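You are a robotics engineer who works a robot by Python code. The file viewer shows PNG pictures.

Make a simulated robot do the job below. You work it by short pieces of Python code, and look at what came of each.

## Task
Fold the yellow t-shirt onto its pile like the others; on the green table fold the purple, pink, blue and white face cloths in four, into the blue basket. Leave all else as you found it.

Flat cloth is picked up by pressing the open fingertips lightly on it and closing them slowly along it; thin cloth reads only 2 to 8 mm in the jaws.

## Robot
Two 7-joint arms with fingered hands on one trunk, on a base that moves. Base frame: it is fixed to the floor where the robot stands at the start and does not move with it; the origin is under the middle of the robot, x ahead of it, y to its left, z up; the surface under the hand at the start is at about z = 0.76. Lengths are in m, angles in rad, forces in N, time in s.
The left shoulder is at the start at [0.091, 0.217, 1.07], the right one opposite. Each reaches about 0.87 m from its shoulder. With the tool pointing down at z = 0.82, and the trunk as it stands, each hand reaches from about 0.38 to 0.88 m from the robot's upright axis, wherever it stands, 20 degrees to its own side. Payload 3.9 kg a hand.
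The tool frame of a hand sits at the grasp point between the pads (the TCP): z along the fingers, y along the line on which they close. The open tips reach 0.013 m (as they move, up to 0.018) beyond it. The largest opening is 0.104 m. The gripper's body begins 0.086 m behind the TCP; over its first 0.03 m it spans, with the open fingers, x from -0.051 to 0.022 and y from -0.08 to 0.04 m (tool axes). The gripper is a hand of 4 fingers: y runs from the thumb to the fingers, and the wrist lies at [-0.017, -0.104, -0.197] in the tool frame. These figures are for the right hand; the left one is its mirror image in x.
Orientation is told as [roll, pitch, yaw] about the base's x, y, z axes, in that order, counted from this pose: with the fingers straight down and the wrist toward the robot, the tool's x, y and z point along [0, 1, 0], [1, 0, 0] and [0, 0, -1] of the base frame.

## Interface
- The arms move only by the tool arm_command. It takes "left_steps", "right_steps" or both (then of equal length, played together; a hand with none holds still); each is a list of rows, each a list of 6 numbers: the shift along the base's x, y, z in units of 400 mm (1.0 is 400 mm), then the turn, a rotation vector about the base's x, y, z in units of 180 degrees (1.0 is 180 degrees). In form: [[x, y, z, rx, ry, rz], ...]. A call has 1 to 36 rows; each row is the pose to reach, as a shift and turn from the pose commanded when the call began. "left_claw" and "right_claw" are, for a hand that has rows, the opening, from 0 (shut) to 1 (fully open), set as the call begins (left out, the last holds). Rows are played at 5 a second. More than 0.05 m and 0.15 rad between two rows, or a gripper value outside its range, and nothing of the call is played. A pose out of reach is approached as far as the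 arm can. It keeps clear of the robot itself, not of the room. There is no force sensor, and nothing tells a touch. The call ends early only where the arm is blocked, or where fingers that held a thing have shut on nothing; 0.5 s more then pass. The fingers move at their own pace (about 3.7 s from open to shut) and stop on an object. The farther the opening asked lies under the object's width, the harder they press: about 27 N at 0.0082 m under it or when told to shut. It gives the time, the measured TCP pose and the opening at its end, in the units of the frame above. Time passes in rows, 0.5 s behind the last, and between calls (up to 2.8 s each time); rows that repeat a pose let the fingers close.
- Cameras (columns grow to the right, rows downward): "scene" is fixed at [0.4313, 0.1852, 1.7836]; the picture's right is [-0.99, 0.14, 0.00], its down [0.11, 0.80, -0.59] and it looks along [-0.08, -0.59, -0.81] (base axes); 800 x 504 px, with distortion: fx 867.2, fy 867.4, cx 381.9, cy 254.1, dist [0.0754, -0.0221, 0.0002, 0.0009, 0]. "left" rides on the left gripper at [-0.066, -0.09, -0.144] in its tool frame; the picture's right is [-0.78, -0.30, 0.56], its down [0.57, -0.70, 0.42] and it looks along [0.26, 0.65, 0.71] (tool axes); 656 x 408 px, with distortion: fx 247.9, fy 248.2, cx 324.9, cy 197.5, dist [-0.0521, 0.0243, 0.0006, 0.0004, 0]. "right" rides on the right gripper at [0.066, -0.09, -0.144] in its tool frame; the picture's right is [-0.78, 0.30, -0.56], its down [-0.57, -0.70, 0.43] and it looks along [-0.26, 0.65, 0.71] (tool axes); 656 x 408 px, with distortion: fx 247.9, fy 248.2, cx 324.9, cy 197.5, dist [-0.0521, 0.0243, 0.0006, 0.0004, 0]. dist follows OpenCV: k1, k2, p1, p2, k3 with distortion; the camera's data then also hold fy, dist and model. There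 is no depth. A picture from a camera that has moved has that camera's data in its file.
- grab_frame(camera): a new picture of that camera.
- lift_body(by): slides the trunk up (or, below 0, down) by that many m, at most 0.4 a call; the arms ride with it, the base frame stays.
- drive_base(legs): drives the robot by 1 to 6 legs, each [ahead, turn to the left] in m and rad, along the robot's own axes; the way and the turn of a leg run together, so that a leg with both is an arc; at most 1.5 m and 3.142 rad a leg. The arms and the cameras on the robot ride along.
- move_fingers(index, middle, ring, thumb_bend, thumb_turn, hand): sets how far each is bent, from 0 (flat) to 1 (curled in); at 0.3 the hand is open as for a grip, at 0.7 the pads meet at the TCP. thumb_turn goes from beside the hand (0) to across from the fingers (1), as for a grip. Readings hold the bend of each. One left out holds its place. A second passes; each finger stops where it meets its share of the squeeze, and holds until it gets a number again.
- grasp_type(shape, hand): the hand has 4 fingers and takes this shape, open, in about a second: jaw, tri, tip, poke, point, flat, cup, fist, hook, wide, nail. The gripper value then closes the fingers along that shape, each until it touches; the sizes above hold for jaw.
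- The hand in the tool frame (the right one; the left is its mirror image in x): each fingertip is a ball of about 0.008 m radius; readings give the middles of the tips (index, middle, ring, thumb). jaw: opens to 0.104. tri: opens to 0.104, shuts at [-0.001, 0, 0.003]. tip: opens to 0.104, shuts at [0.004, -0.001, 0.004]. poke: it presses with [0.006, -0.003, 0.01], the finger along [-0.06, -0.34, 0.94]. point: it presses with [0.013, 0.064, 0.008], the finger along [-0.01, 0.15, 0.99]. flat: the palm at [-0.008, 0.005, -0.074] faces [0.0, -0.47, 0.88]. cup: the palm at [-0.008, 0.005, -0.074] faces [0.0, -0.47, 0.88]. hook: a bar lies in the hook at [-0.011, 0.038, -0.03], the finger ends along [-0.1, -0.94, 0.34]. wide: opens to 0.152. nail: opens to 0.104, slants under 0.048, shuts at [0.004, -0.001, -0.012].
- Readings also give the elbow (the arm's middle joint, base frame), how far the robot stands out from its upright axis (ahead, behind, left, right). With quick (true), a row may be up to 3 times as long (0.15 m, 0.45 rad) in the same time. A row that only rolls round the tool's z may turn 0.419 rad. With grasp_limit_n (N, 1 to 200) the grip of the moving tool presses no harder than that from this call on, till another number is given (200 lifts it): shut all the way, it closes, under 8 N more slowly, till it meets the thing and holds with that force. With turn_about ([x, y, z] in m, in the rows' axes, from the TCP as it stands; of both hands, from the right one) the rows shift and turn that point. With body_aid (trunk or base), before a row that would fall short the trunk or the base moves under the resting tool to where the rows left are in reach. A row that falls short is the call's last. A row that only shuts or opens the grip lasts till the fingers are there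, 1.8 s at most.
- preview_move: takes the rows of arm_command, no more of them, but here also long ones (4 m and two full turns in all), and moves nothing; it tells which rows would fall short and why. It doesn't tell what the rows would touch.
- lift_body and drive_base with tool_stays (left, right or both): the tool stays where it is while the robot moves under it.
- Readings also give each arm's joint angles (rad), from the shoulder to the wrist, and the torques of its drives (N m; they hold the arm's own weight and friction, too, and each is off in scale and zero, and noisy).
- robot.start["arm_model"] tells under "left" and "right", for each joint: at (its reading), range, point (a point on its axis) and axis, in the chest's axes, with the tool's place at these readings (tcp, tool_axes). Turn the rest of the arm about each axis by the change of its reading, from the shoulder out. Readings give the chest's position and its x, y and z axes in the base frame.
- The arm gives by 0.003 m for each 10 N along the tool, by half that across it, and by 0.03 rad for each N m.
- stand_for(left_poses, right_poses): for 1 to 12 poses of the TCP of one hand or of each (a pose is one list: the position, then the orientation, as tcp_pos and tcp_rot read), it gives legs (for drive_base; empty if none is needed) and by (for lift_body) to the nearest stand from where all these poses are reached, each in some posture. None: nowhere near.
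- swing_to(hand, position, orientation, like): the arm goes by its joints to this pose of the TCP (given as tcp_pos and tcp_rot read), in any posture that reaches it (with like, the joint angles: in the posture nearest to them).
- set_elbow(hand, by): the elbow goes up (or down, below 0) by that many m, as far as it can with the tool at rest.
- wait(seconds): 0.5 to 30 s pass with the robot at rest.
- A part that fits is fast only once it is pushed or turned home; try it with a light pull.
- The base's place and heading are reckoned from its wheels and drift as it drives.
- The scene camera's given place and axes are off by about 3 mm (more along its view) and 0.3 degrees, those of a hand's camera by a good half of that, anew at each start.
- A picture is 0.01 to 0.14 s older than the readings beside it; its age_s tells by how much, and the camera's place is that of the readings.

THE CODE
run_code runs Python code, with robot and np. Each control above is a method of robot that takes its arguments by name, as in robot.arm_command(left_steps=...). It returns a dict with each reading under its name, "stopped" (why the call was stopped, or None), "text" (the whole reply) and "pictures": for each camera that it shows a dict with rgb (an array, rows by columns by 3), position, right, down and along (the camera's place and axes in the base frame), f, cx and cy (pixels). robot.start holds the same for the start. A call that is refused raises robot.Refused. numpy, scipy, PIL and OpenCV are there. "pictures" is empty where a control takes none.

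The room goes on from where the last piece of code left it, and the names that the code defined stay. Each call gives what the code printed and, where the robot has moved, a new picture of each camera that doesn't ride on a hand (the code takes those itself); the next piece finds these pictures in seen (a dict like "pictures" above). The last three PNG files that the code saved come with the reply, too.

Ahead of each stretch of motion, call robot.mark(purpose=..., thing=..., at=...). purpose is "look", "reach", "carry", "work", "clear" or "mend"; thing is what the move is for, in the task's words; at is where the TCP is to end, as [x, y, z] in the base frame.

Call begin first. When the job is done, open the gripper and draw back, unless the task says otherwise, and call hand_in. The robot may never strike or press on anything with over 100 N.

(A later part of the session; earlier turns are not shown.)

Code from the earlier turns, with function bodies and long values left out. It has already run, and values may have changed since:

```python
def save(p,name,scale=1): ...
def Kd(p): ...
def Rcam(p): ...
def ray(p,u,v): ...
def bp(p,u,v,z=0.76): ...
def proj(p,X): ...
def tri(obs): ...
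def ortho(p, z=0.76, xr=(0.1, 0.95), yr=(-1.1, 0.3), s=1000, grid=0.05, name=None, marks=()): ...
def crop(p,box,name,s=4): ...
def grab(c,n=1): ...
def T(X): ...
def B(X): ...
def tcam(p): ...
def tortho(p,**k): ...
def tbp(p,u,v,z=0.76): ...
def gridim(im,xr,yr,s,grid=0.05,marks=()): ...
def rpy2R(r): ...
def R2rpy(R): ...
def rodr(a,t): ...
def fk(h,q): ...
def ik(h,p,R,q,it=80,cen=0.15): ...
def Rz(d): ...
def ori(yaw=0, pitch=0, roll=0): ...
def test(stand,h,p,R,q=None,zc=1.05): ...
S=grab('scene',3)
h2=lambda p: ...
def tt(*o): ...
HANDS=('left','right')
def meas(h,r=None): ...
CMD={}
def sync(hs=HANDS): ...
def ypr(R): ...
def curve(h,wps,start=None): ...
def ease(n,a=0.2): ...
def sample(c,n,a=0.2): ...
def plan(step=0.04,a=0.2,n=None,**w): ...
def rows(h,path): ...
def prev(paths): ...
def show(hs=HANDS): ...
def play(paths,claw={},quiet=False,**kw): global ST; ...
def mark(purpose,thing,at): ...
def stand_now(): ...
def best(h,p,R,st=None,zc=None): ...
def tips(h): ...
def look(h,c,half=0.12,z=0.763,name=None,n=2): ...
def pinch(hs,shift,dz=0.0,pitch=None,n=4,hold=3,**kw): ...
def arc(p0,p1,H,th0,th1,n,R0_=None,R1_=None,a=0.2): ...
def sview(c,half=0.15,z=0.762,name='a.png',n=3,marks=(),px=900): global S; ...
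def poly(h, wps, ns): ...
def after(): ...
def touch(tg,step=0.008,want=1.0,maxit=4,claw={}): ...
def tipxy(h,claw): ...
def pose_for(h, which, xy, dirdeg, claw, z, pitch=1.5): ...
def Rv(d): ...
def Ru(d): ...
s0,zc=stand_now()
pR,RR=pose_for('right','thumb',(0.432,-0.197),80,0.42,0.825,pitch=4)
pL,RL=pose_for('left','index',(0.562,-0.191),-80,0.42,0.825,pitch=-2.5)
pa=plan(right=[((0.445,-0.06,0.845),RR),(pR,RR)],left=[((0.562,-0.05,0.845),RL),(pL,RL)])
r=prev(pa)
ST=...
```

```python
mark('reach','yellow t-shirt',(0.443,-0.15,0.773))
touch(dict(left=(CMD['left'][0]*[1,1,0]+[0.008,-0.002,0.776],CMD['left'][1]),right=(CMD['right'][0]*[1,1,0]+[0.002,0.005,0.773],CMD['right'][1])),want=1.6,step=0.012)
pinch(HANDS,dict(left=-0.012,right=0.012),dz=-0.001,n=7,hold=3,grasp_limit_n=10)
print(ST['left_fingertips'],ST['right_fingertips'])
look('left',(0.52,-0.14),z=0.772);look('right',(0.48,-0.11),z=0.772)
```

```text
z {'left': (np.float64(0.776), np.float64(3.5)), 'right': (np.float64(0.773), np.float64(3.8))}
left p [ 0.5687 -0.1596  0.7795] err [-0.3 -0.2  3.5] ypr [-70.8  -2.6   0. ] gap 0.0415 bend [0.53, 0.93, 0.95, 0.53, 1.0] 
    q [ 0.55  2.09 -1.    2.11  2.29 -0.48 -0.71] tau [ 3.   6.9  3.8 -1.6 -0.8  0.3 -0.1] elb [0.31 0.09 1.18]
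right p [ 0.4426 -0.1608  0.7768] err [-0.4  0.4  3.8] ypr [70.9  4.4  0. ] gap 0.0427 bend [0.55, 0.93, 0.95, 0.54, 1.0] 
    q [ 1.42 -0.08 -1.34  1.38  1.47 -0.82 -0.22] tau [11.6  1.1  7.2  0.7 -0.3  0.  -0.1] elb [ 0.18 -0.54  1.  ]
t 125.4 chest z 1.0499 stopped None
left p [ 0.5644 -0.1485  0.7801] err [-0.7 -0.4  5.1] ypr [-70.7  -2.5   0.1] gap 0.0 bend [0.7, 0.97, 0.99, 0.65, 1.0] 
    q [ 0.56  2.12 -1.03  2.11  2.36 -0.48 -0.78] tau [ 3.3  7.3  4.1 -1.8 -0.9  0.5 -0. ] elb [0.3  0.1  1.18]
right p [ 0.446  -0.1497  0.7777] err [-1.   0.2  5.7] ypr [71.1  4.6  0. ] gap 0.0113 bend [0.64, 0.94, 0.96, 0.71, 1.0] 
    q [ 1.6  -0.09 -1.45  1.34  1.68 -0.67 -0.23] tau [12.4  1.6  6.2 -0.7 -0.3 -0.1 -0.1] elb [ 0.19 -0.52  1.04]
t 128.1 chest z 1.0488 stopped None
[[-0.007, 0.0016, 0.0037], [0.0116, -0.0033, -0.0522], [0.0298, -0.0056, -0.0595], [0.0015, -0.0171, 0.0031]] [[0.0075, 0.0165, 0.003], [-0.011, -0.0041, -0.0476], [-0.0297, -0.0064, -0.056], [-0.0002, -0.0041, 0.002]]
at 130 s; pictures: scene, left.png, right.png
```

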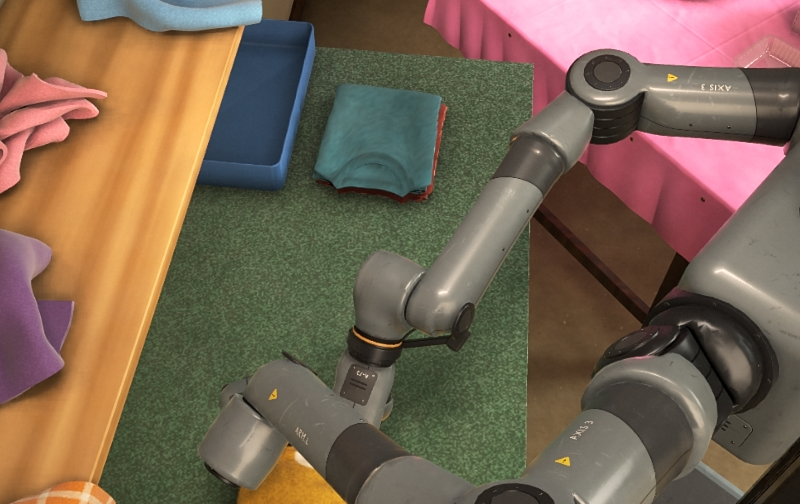

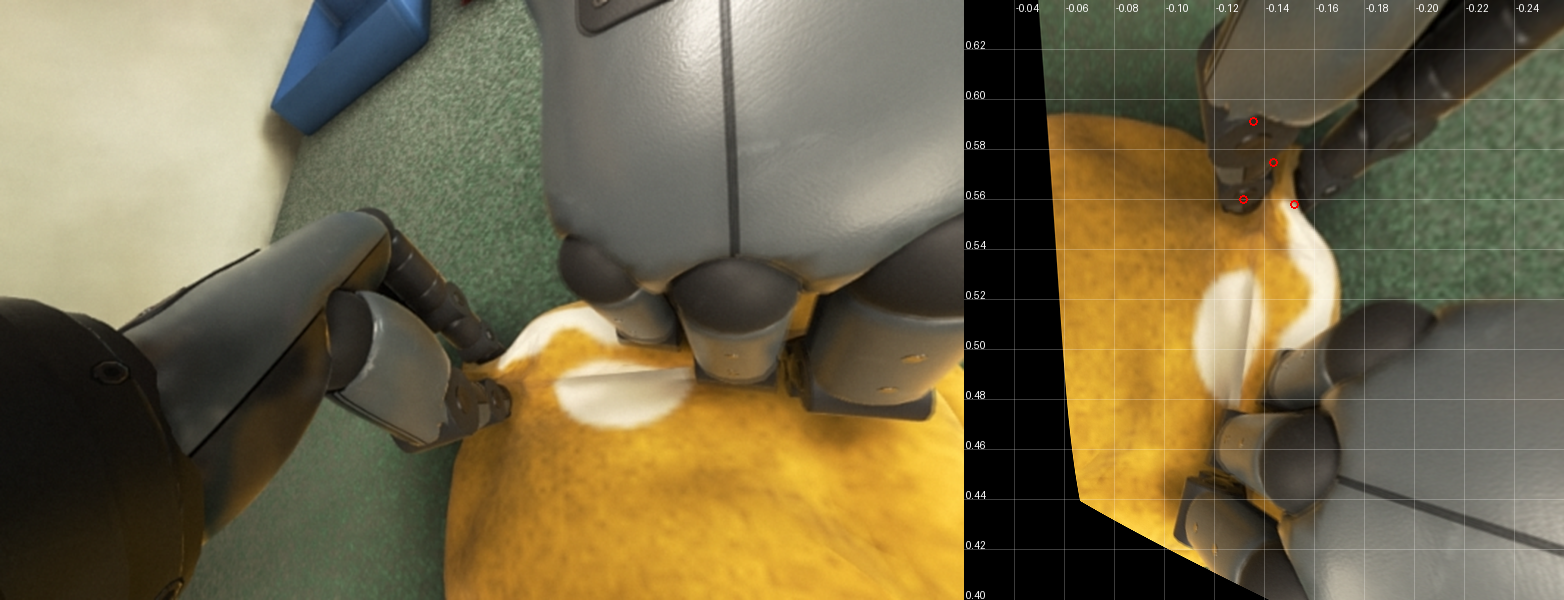

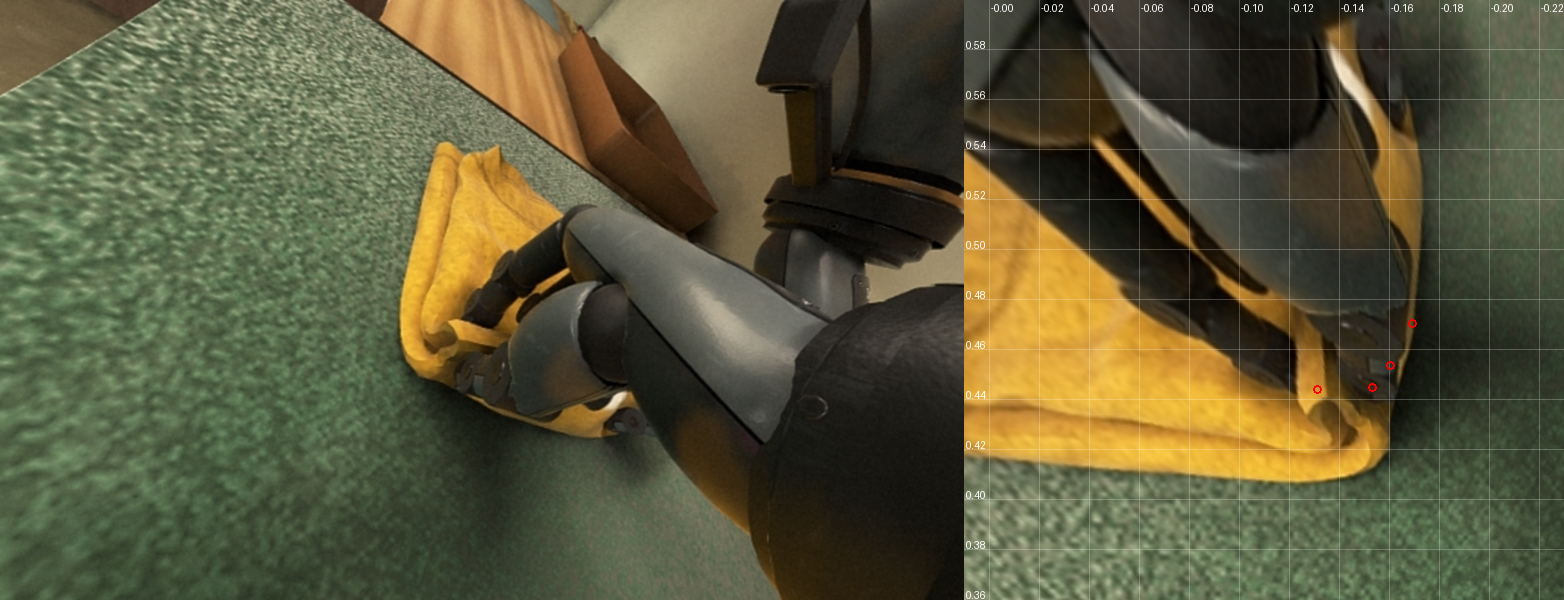

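```python
RL=CMD['left'][1];RR=CMD['right'][1]
wR=[((0.446,-0.165,0.81),RR),((0.435,-0.30,0.90),Ru(-4)@RR),((0.425,-0.49,0.95),Ru(-5)@RR)]
wL=[((0.565,-0.164,0.812),RL),((0.555,-0.299,0.902),Ru(-10)@RL),((0.545,-0.489,0.952),Ru(-11)@RL)]
eR=[((0.427,-0.56,0.952),Ru(-5)@RR),((0.429,-0.70,0.825),Rz(-5)@RR),((0.429,-0.74,0.807),Rz(-8)@RR)]
eL=[((0.547,-0.559,0.954),Ru(-11)@RL),((0.548,-0.699,0.827),Ru(-3)@RL),((0.548,-0.739,0.809),RL)]
r=prev(plan(right=wR+eR,left=wL+eL))
if 'every row' in r['text']:
    mark('carry','yellow t-shirt',(0.429,-0.73,0.807))
    play(plan(step=0.025,right=wR,left=wL))
    print(ST['left_fingertips'],ST['right_fingertips'])
    look('left',(0.5,-0.55),0.2,z=0.787);look('right',(0.48,-0.5),0.2,z=0.787)
```

```text
preview 22 rows: every row is in reach
left fingertips at the last pose, as now bent (base frame): [[0.339, -0.855, 0.805], [0.357, -0.852, 0.866], [0.376, -0.848, 0.874], [0.346, -0.835, 0.807]]
right fingertips at the last pose, as now bent (base frame): [[0.235, -0.806, 0.805], [0.234, -0.836, 0.864], [0.247, -0.851, 0.871], [0.23, -0.828, 0.805]]
right p [ 0.4252 -0.4908  0.9501] err [ 0.2 -0.8  0.1] ypr [71.2  5.5 -4.3] gap 0.0079 bend [0.65, 1.0, 1.0, 0.7, 1.0] 
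    q [ 1.52  0.79 -1.1   1.69  2.1  -1.11 -0.74] tau [18.4  3.1 11.4 -1.5 -0.2  0.7 -0.1] elb [ 0.06 -0.72  1.1 ]
left p [ 0.5453 -0.4892  0.9521] err [ 0.3 -0.2  0.1] ypr [-70.6   1.5  10.2] gap 0.0 bend [0.7, 1.0, 1.0, 0.65, 1.0] 
    q [ 1.02  1.14 -0.72  2.03  1.14 -1.29  0.41] tau [11.8  4.   6.4 -0.3 -1.8  0.9 -0. ] elb [ 0.45 -0.06  1.03]
t 135.7 chest z 1.05 stopped None
[[-0.0076, 0.0014, 0.0043], [0.0105, -0.0029, -0.056], [0.0301, -0.0048, -0.065], [0.0026, -0.0161, 0.0027]] [[0.0081, 0.016, 0.0032], [-0.0114, -0.0035, -0.0571], [-0.0302, -0.0053, -0.0643], [-0.0007, -0.0038, 0.0017]]
at 136 s; pictures: scene, left.png, right.png
```

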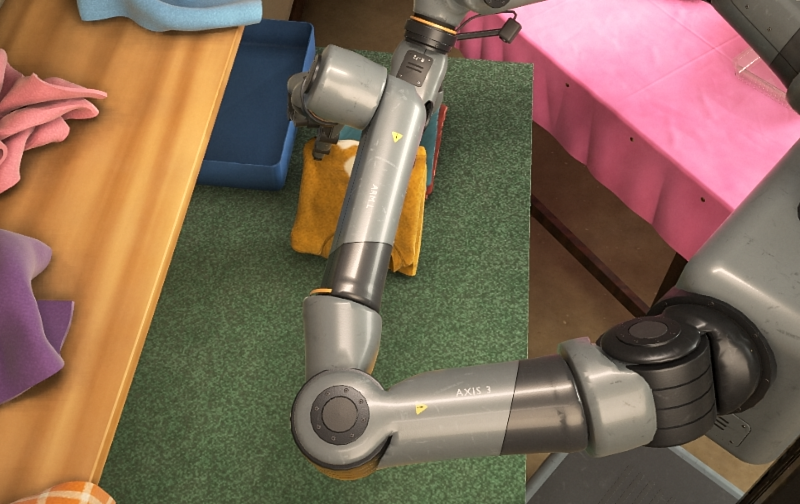

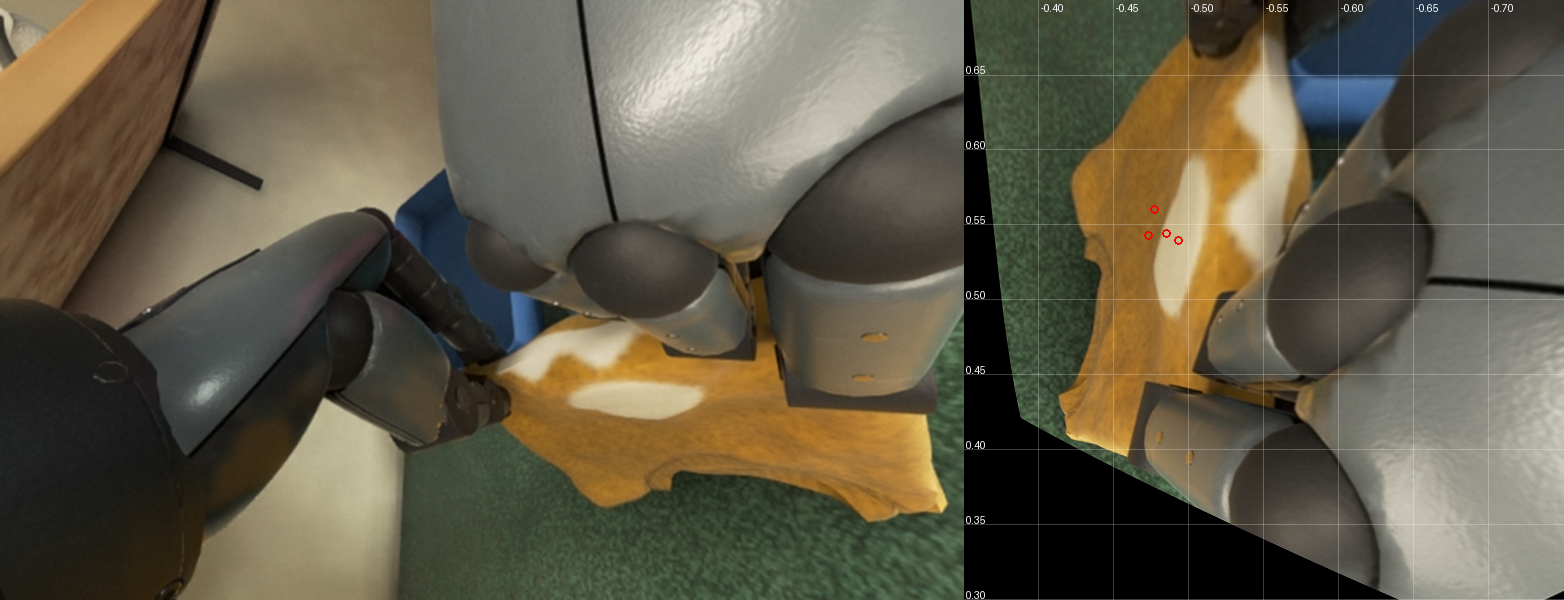

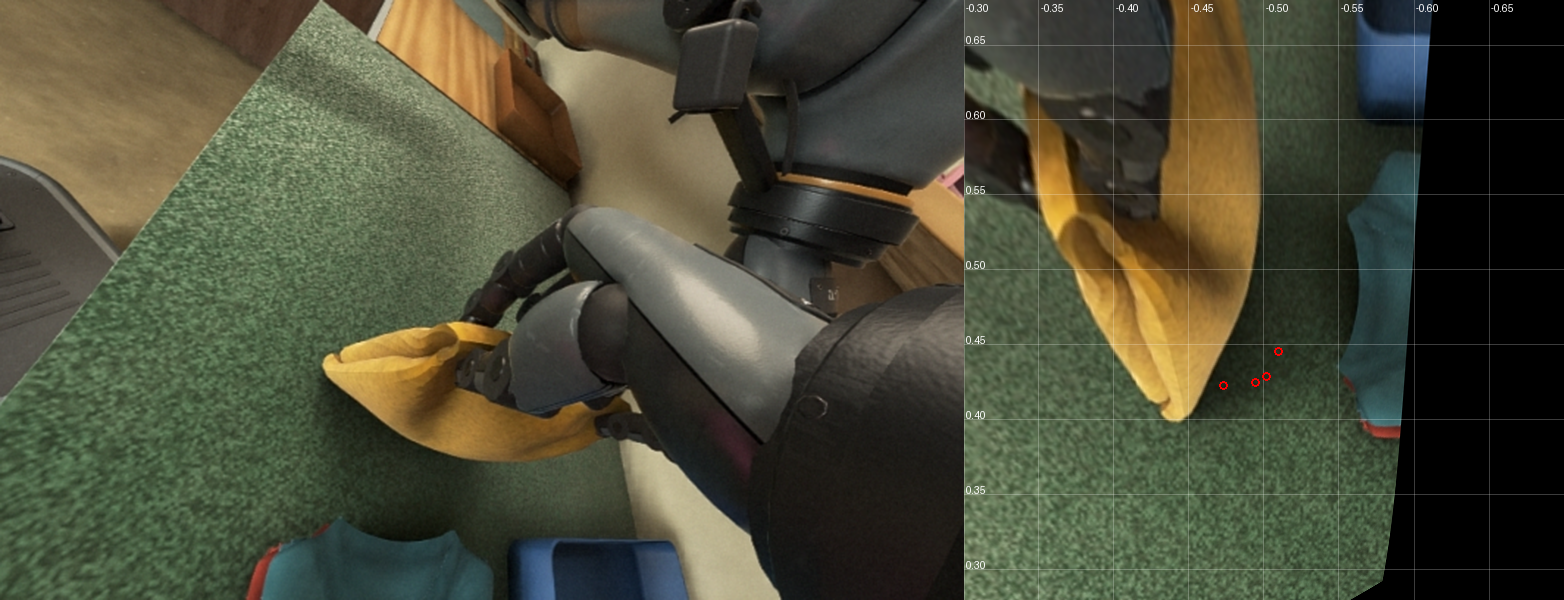

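```python
eR=[((0.427,-0.565,0.958),Ru(-5)@RR),((0.428,-0.63,0.90),Ru(-3)@RR),((0.429,-0.70,0.83),Rz(-5)@RR),((0.429,-0.724,0.812),Rz(-5)@RR)]
eL=[((0.547,-0.564,0.960),Ru(-11)@RL),((0.548,-0.629,0.902),Ru(-7)@RL),((0.549,-0.699,0.832),Ru(-3)@RL),((0.549,-0.723,0.814),RL)]
play(plan(step=0.02,right=eR,left=eL))
look('left',(0.49,-0.67),0.15,z=0.8);look('right',(0.48,-0.65),0.15,z=0.8)
sview((0.49,-0.66),0.15,z=0.8)
```

```text
right p [ 0.429  -0.7208  0.8163] err [0.  3.2 4.3] ypr [66.2  4.2 -0.1] gap 0.0082 bend [0.64, 1.0, 1.0, 0.7, 1.0] 
    q [ 1.32  0.68 -1.08  0.95  2.11 -1.41 -1.33] tau [17.8  5.   5.9 -1.3 -1.   0.3 -0.3] elb [ 0.07 -0.72  1.04]
left p [ 0.5484 -0.7207  0.8197] err [-0.6  2.3  5.7] ypr [-70.9  -2.3   0.1] gap 0.0 bend [0.71, 1.0, 1.0, 0.64, 1.0] 
    q [ 1.33  0.29 -1.    0.86  1.11 -1.02  0.18] tau [13.2  1.7  3.4  2.  -0.4  1.3  0.2] elb [ 0.39 -0.31  1.01]
t 140.5 chest z 1.05 stopped None
at 141 s; pictures: scene, left.png, right.png, a.png
```

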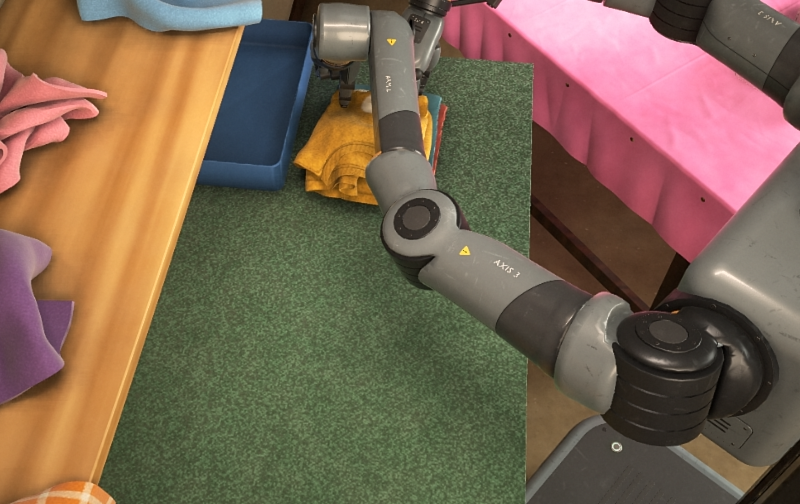

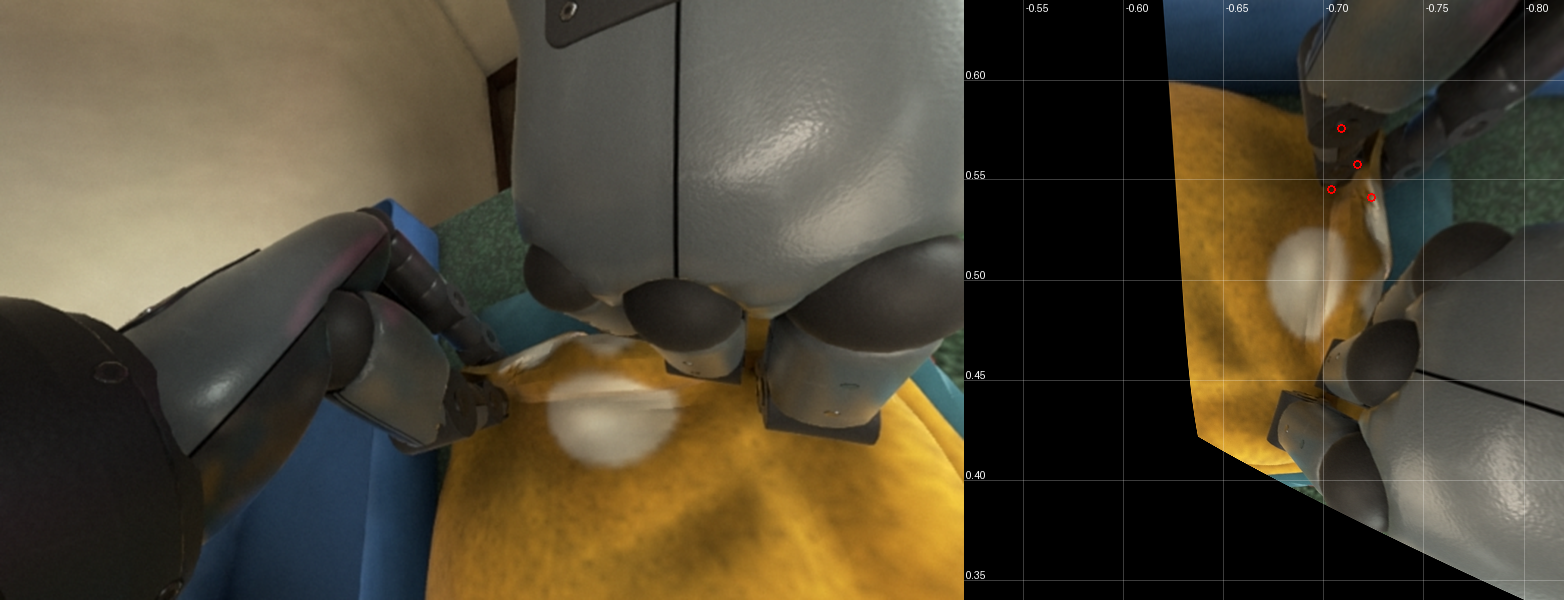

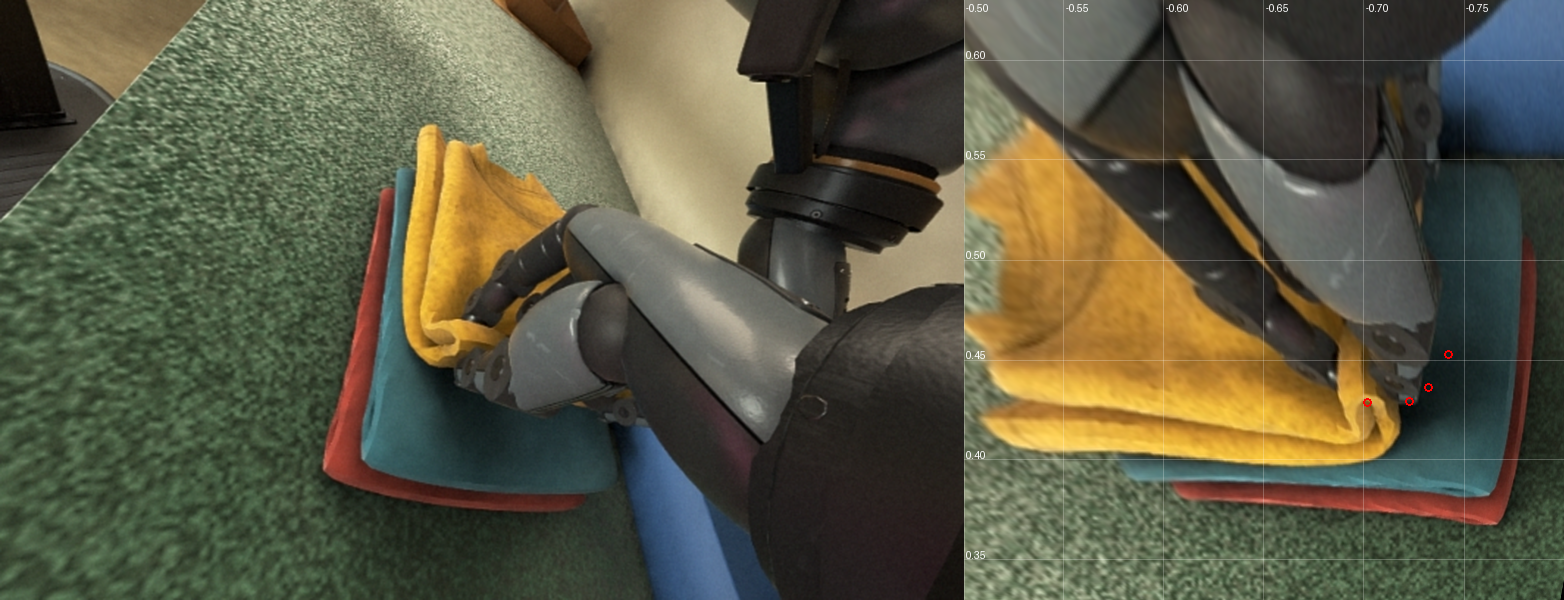

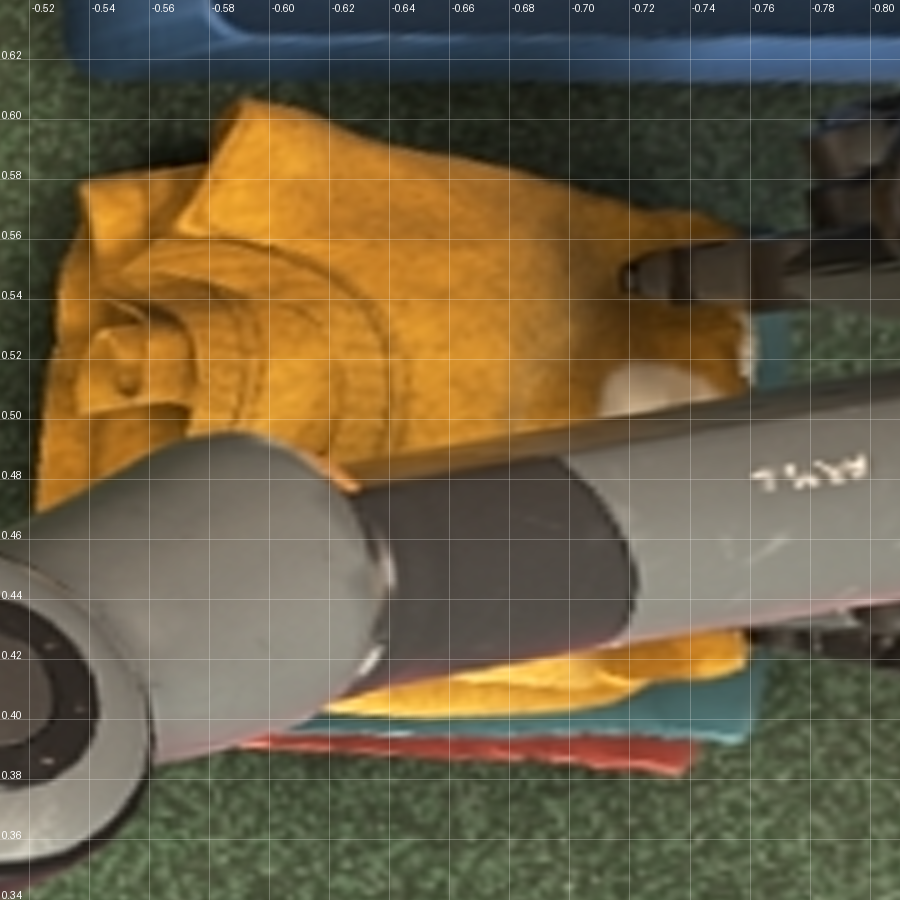

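```python
RR2=CMD['right'][1];RL2=CMD['left'][1]
pa={'right':poly('right',[((0.428,-0.724,0.826),),((0.421,-0.744,0.826),),((0.421,-0.745,0.819),)],[2,3,1]),
    'left':poly('left',[((0.547,-0.723,0.829),),((0.539,-0.745,0.829),),((0.539,-0.746,0.822),)],[2,3,1])}
prev(pa)
play(pa)
pa={'right':poly('right',[((0.417,-0.76,0.82),),((0.415,-0.775,0.822),),((0.41,-0.77,0.87),)],[6,2,3]),
    'left':poly('left',[((0.543,-0.76,0.823),),((0.543,-0.772,0.825),),((0.53,-0.75,0.875),)],[6,2,3])}
r=prev(pa)
look('right',(0.48,-0.65),0.15,z=0.8)
sview((0.49,-0.66),0.15,z=0.805)
```

```text
preview 6 rows: every row is in reach
left fingertips at the last pose, as now bent (base frame): [[0.329, -0.857, 0.819], [0.347, -0.856, 0.879], [0.365, -0.852, 0.887], [0.337, -0.84, 0.82]]
right fingertips at the last pose, as now bent (base frame): [[0.226, -0.808, 0.817], [0.226, -0.839, 0.876], [0.239, -0.853, 0.883], [0.221, -0.829, 0.817]]
right p [ 0.4213 -0.7446  0.8198] err [0.3 0.4 0.8] ypr [66.2  3.8  0. ] gap 0.0079 bend [0.64, 1.0, 1.0, 0.7, 1.0] 
    q [ 1.34  0.69 -1.09  0.89  2.13 -1.45 -1.38] tau [20.8  4.4  7.8  0.   0.   0.2 -0.1] elb [ 0.07 -0.72  1.04]
left p [ 0.5385 -0.7455  0.823 ] err [-0.5  0.5  1. ] ypr [-70.9  -2.2   0. ] gap 0.0 bend [0.71, 1.0, 1.0, 0.64, 1.0] 
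    q [ 1.4   0.19 -0.99  0.7   1.14 -1.    0.15] tau [15.8  3.5  3.6  1.6 -1.   1.   0. ] elb [ 0.36 -0.33  1.02]
t 142.3 chest z 1.0498 stopped None
preview 11 rows: left hand would fall short: row 7, 8, 9 (row 7: the arm is stretched; short by 0.009 m and 0.0 rad; another posture of the arm reaches the last pose; with body_aid the robot looks for a place from which the rows are in reach)
left fingertips at the last pose, as now bent (base frame): [[0.319, -0.859, 0.872], [0.337, -0.858, 0.932], [0.356, -0.854, 0.94], [0.326, -0.841, 0.873]]
right fingertips at the last pose, as now bent (base frame): [[0.209, -0.831, 0.868], [0.209, -0.861, 0.927], [0.223, -0.874, 0.934], [0.204, -0.85, 0.868]]
at 142 s; pictures: scene, right.png, a.png
```

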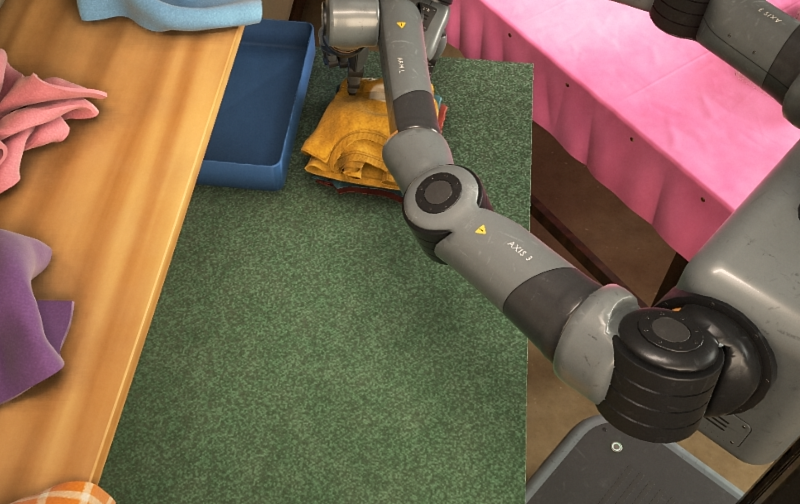

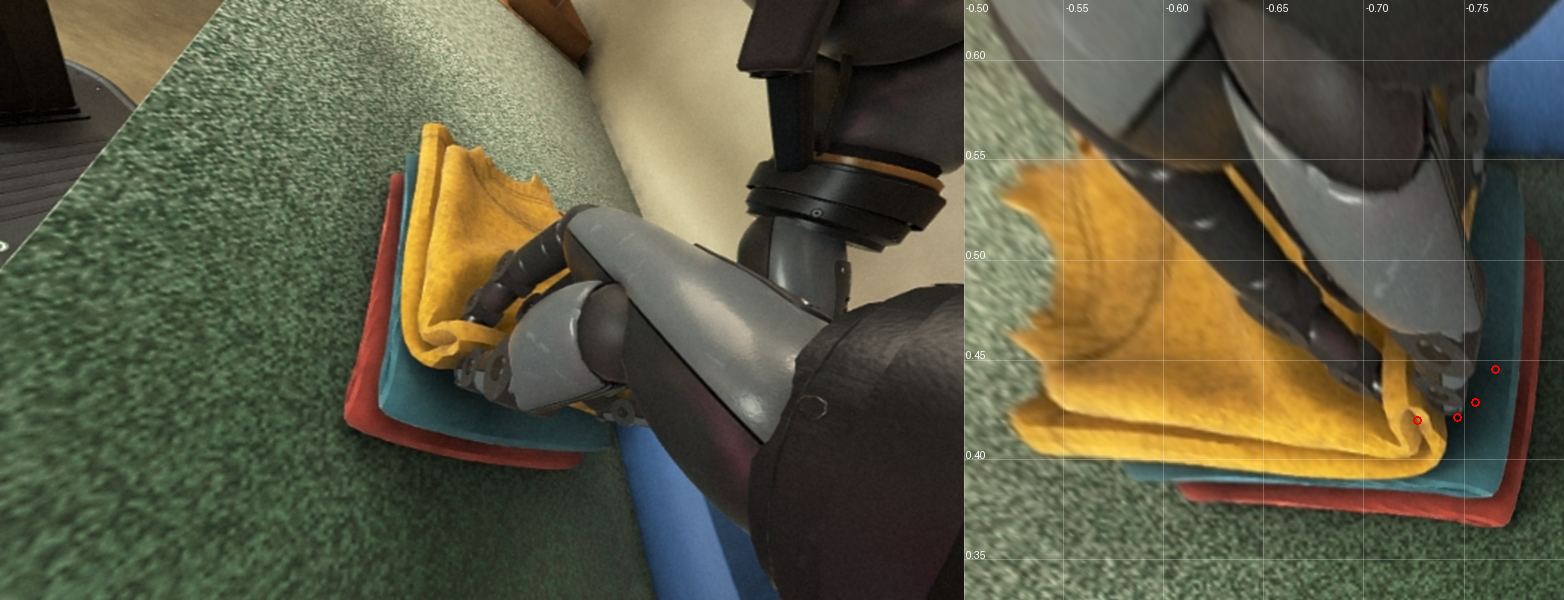

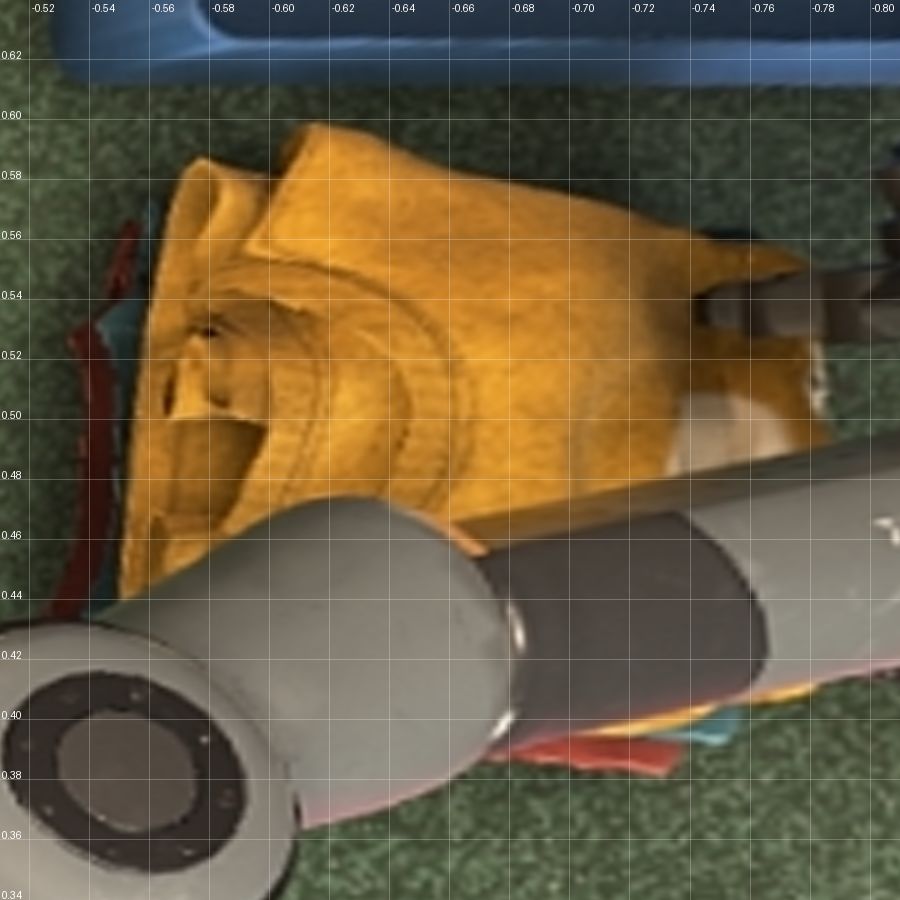

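```python
pa={'right':poly('right',[((0.417,-0.76,0.821),),((0.415,-0.775,0.824),),((0.41,-0.77,0.87),),((0.36,-0.70,0.93),ori(40,0))],[6,2,3,5]),
    'left':poly('left',[((0.542,-0.76,0.824),ori(-70,3)),((0.542,-0.773,0.827),ori(-70,8)),((0.53,-0.75,0.875),ori(-70,8)),((0.47,-0.60,0.93),ori(-60,5))],[6,2,3,5])}
pa['left']+=poly('left',[((0.47,-0.60,0.93),ori(-60,5)),((0.46,-0.40,0.97),ori(-45,5))],[1,6])[1:]
pa['right']+=[pa['right'][-1]]*6
r=prev(pa)
if 'every row' in r['text']:
    mark('clear','yellow t-shirt',(0.36,-0.70,0.93))
    play(pa,claw=dict(left=0.4,right=0.4))
    look('left',(0.49,-0.62),0.2,z=0.815);look('right',(0.48,-0.65),0.15,z=0.815)
    sview((0.49,-0.66),0.15,z=0.815)
```

```text
preview 22 rows: every row is in reach
left fingertips at the last pose, as now bent (base frame): [[0.339, -0.506, 0.967], [0.351, -0.491, 1.027], [0.366, -0.478, 1.035], [0.339, -0.487, 0.966]]
right fingertips at the last pose, as now bent (base frame): [[0.185, -0.754, 0.927], [0.176, -0.779, 0.987], [0.182, -0.797, 0.994], [0.172, -0.77, 0.928]]
right p [ 0.3598 -0.7002  0.9306] err [-0.2 -0.2  0.6] ypr [39.9  0.3  0. ] gap 0.042 bend [0.55, 0.93, 0.95, 0.54, 1.0] 
    q [ 1.42  1.22 -1.15  1.75  2.06 -1.09 -0.56] tau [16.8  3.9 11.4 -1.7 -0.2  0.8 -0.1] elb [-0.06 -0.76  1.11]
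left p [ 0.4604 -0.3998  0.9702] err [0.4 0.2 0.2] ypr [-45.    4.9   0.1] gap 0.0425 bend [0.54, 0.93, 0.95, 0.53, 1.0] 
    q [ 0.65  1.34 -0.33  2.51  1.09 -1.48  1.04] tau [ 7.3  3.9  5.2 -0.9 -1.9  0.7  0.2] elb [0.41 0.02 1.03]
t 147.7 chest z 1.0499 stopped None
at 148 s; pictures: scene, left.png, right.png, a.png
```

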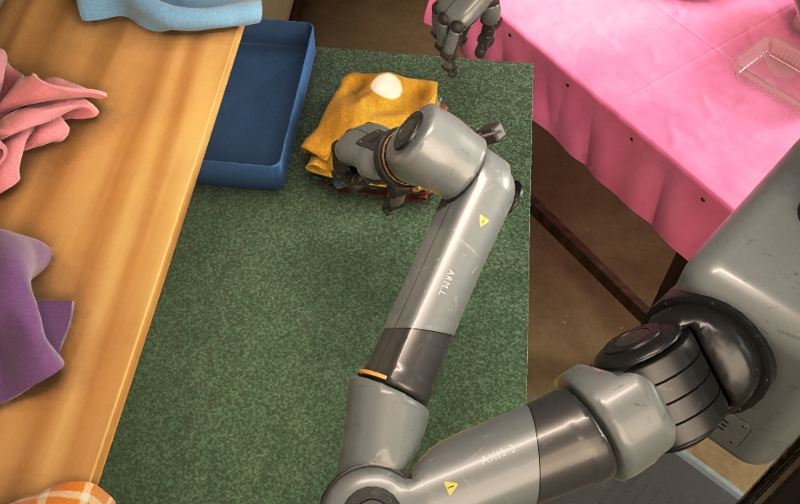

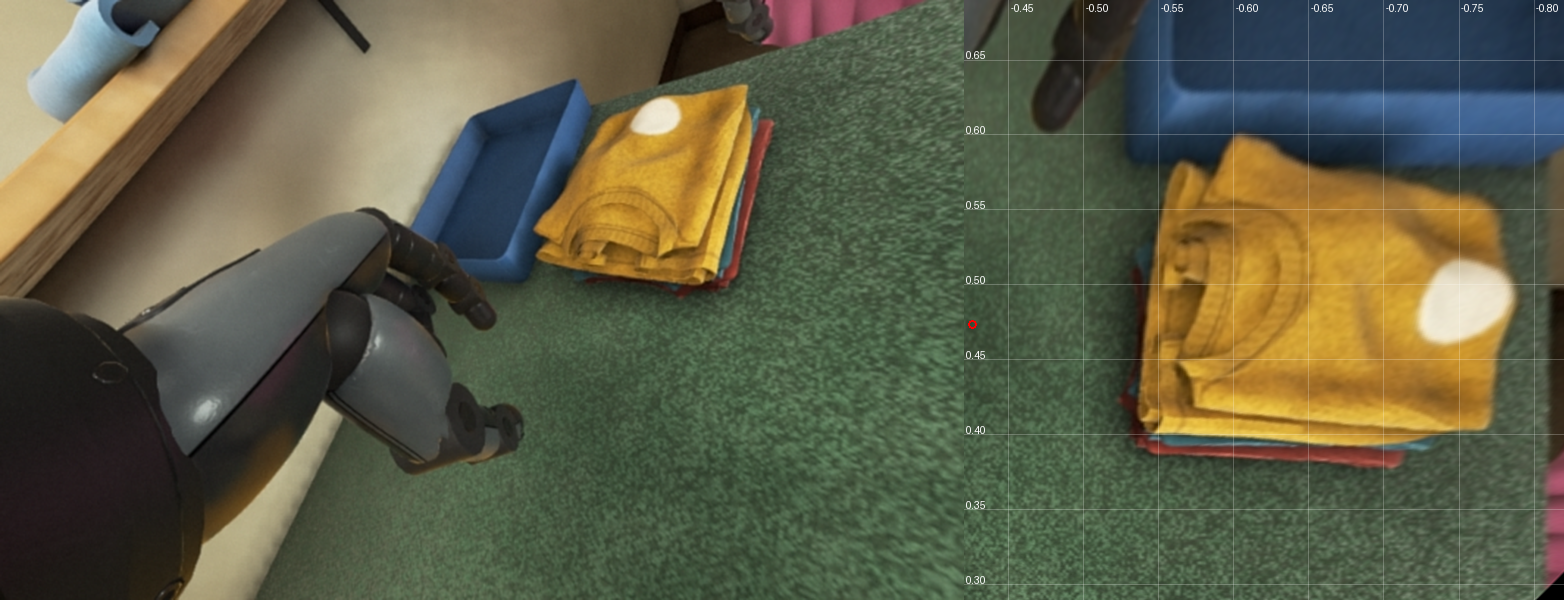

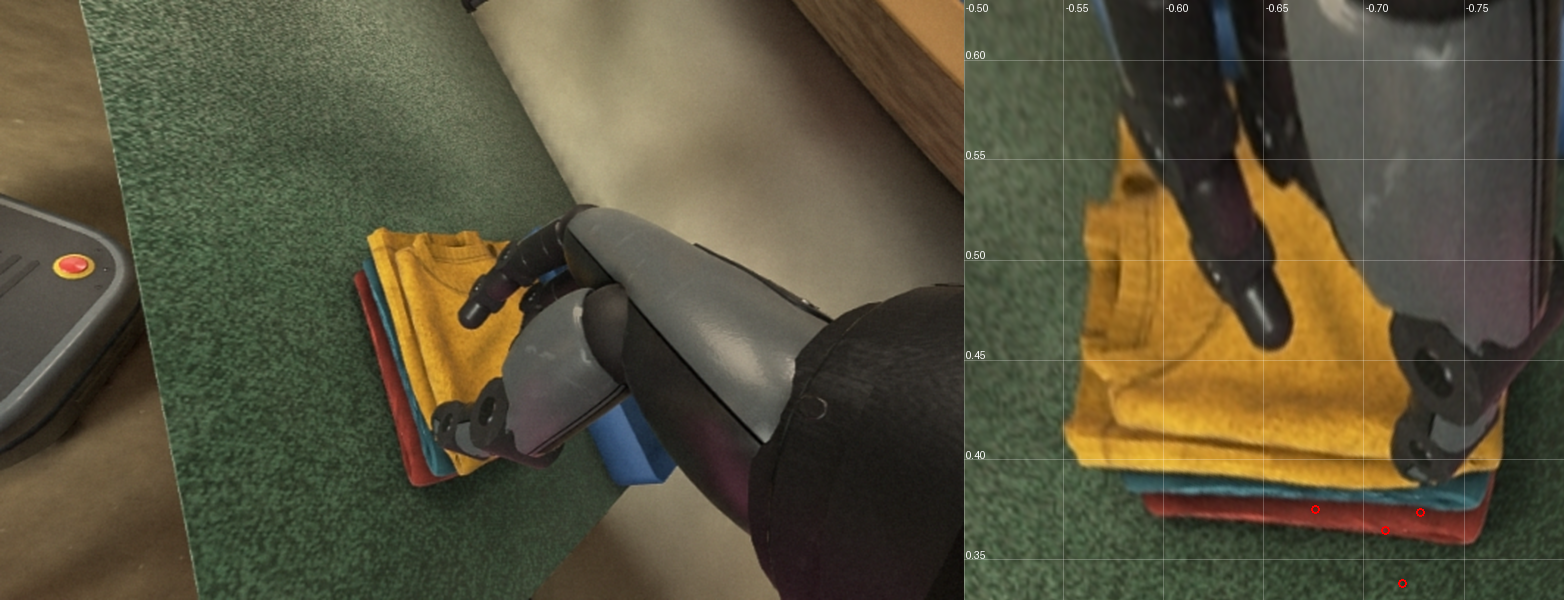

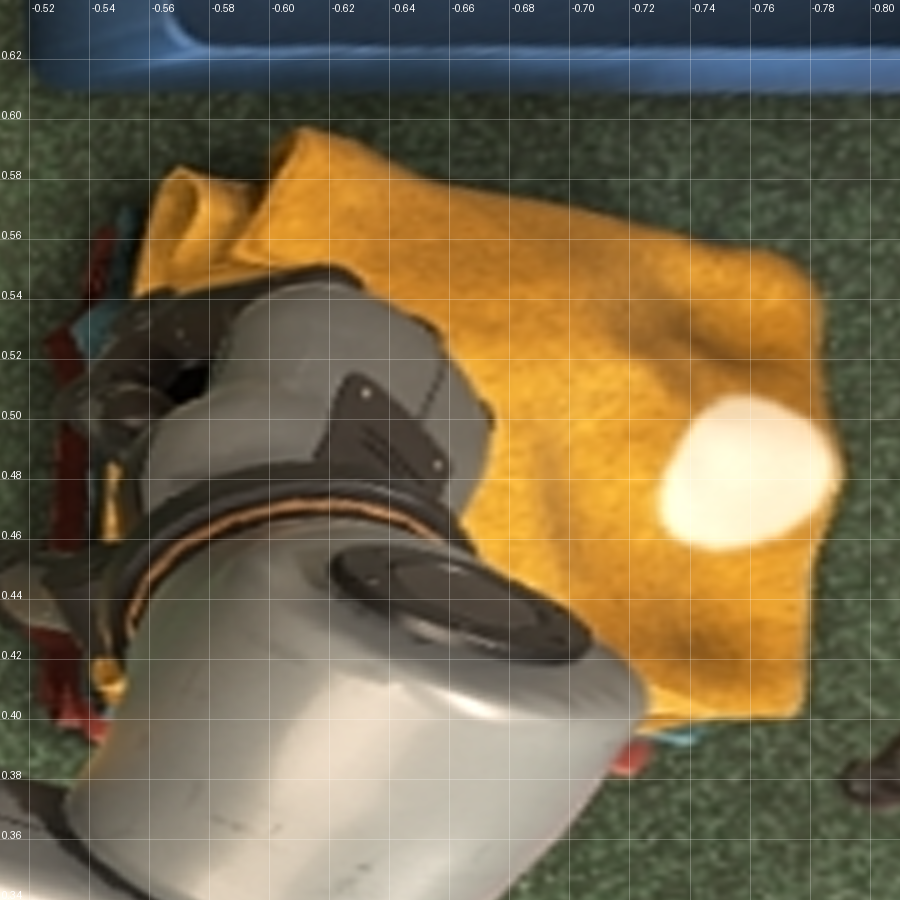

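```python
mark('reach','purple face cloth',(0.46,-0.40,1.19))
ST=robot.lift_body(by=0.22); after()
Lh=grab('left',3);Rh=grab('right',3); save(Lh,'left.png',2); save(Rh,'right.png',2)
sview((0.49,-0.66),0.15,z=0.815)
```

```text
stand [ -0.0375  -0.2508 -36.5367] 1.2694
left p [ 0.46   -0.3998  1.1892] err [0. 0. 0.] ypr [-45.    4.8   0.1] gap 0.0425 bend [0.54, 0.93, 0.95, 0.53, 1.0] 
    q [ 0.65  1.35 -0.33  2.51  1.09 -1.48  1.04] tau [ 7.7  5.   5.3 -0.6 -1.8  0.5  0.1] elb [0.41 0.02 1.25]
right p [ 0.3604 -0.6995  1.1496] err [0. 0. 0.] ypr [39.9  0.3  0. ] gap 0.042 bend [0.55, 0.93, 0.95, 0.54, 1.0] 
    q [ 1.42  1.22 -1.15  1.75  2.06 -1.09 -0.56] tau [17.7  4.1 11.7 -2.1 -0.2  0.6 -0.1] elb [-0.06 -0.76  1.33]
t 151.4 chest z 1.2694 stopped None
at 151 s; pictures: scene, left.png, right.png, a.png
```

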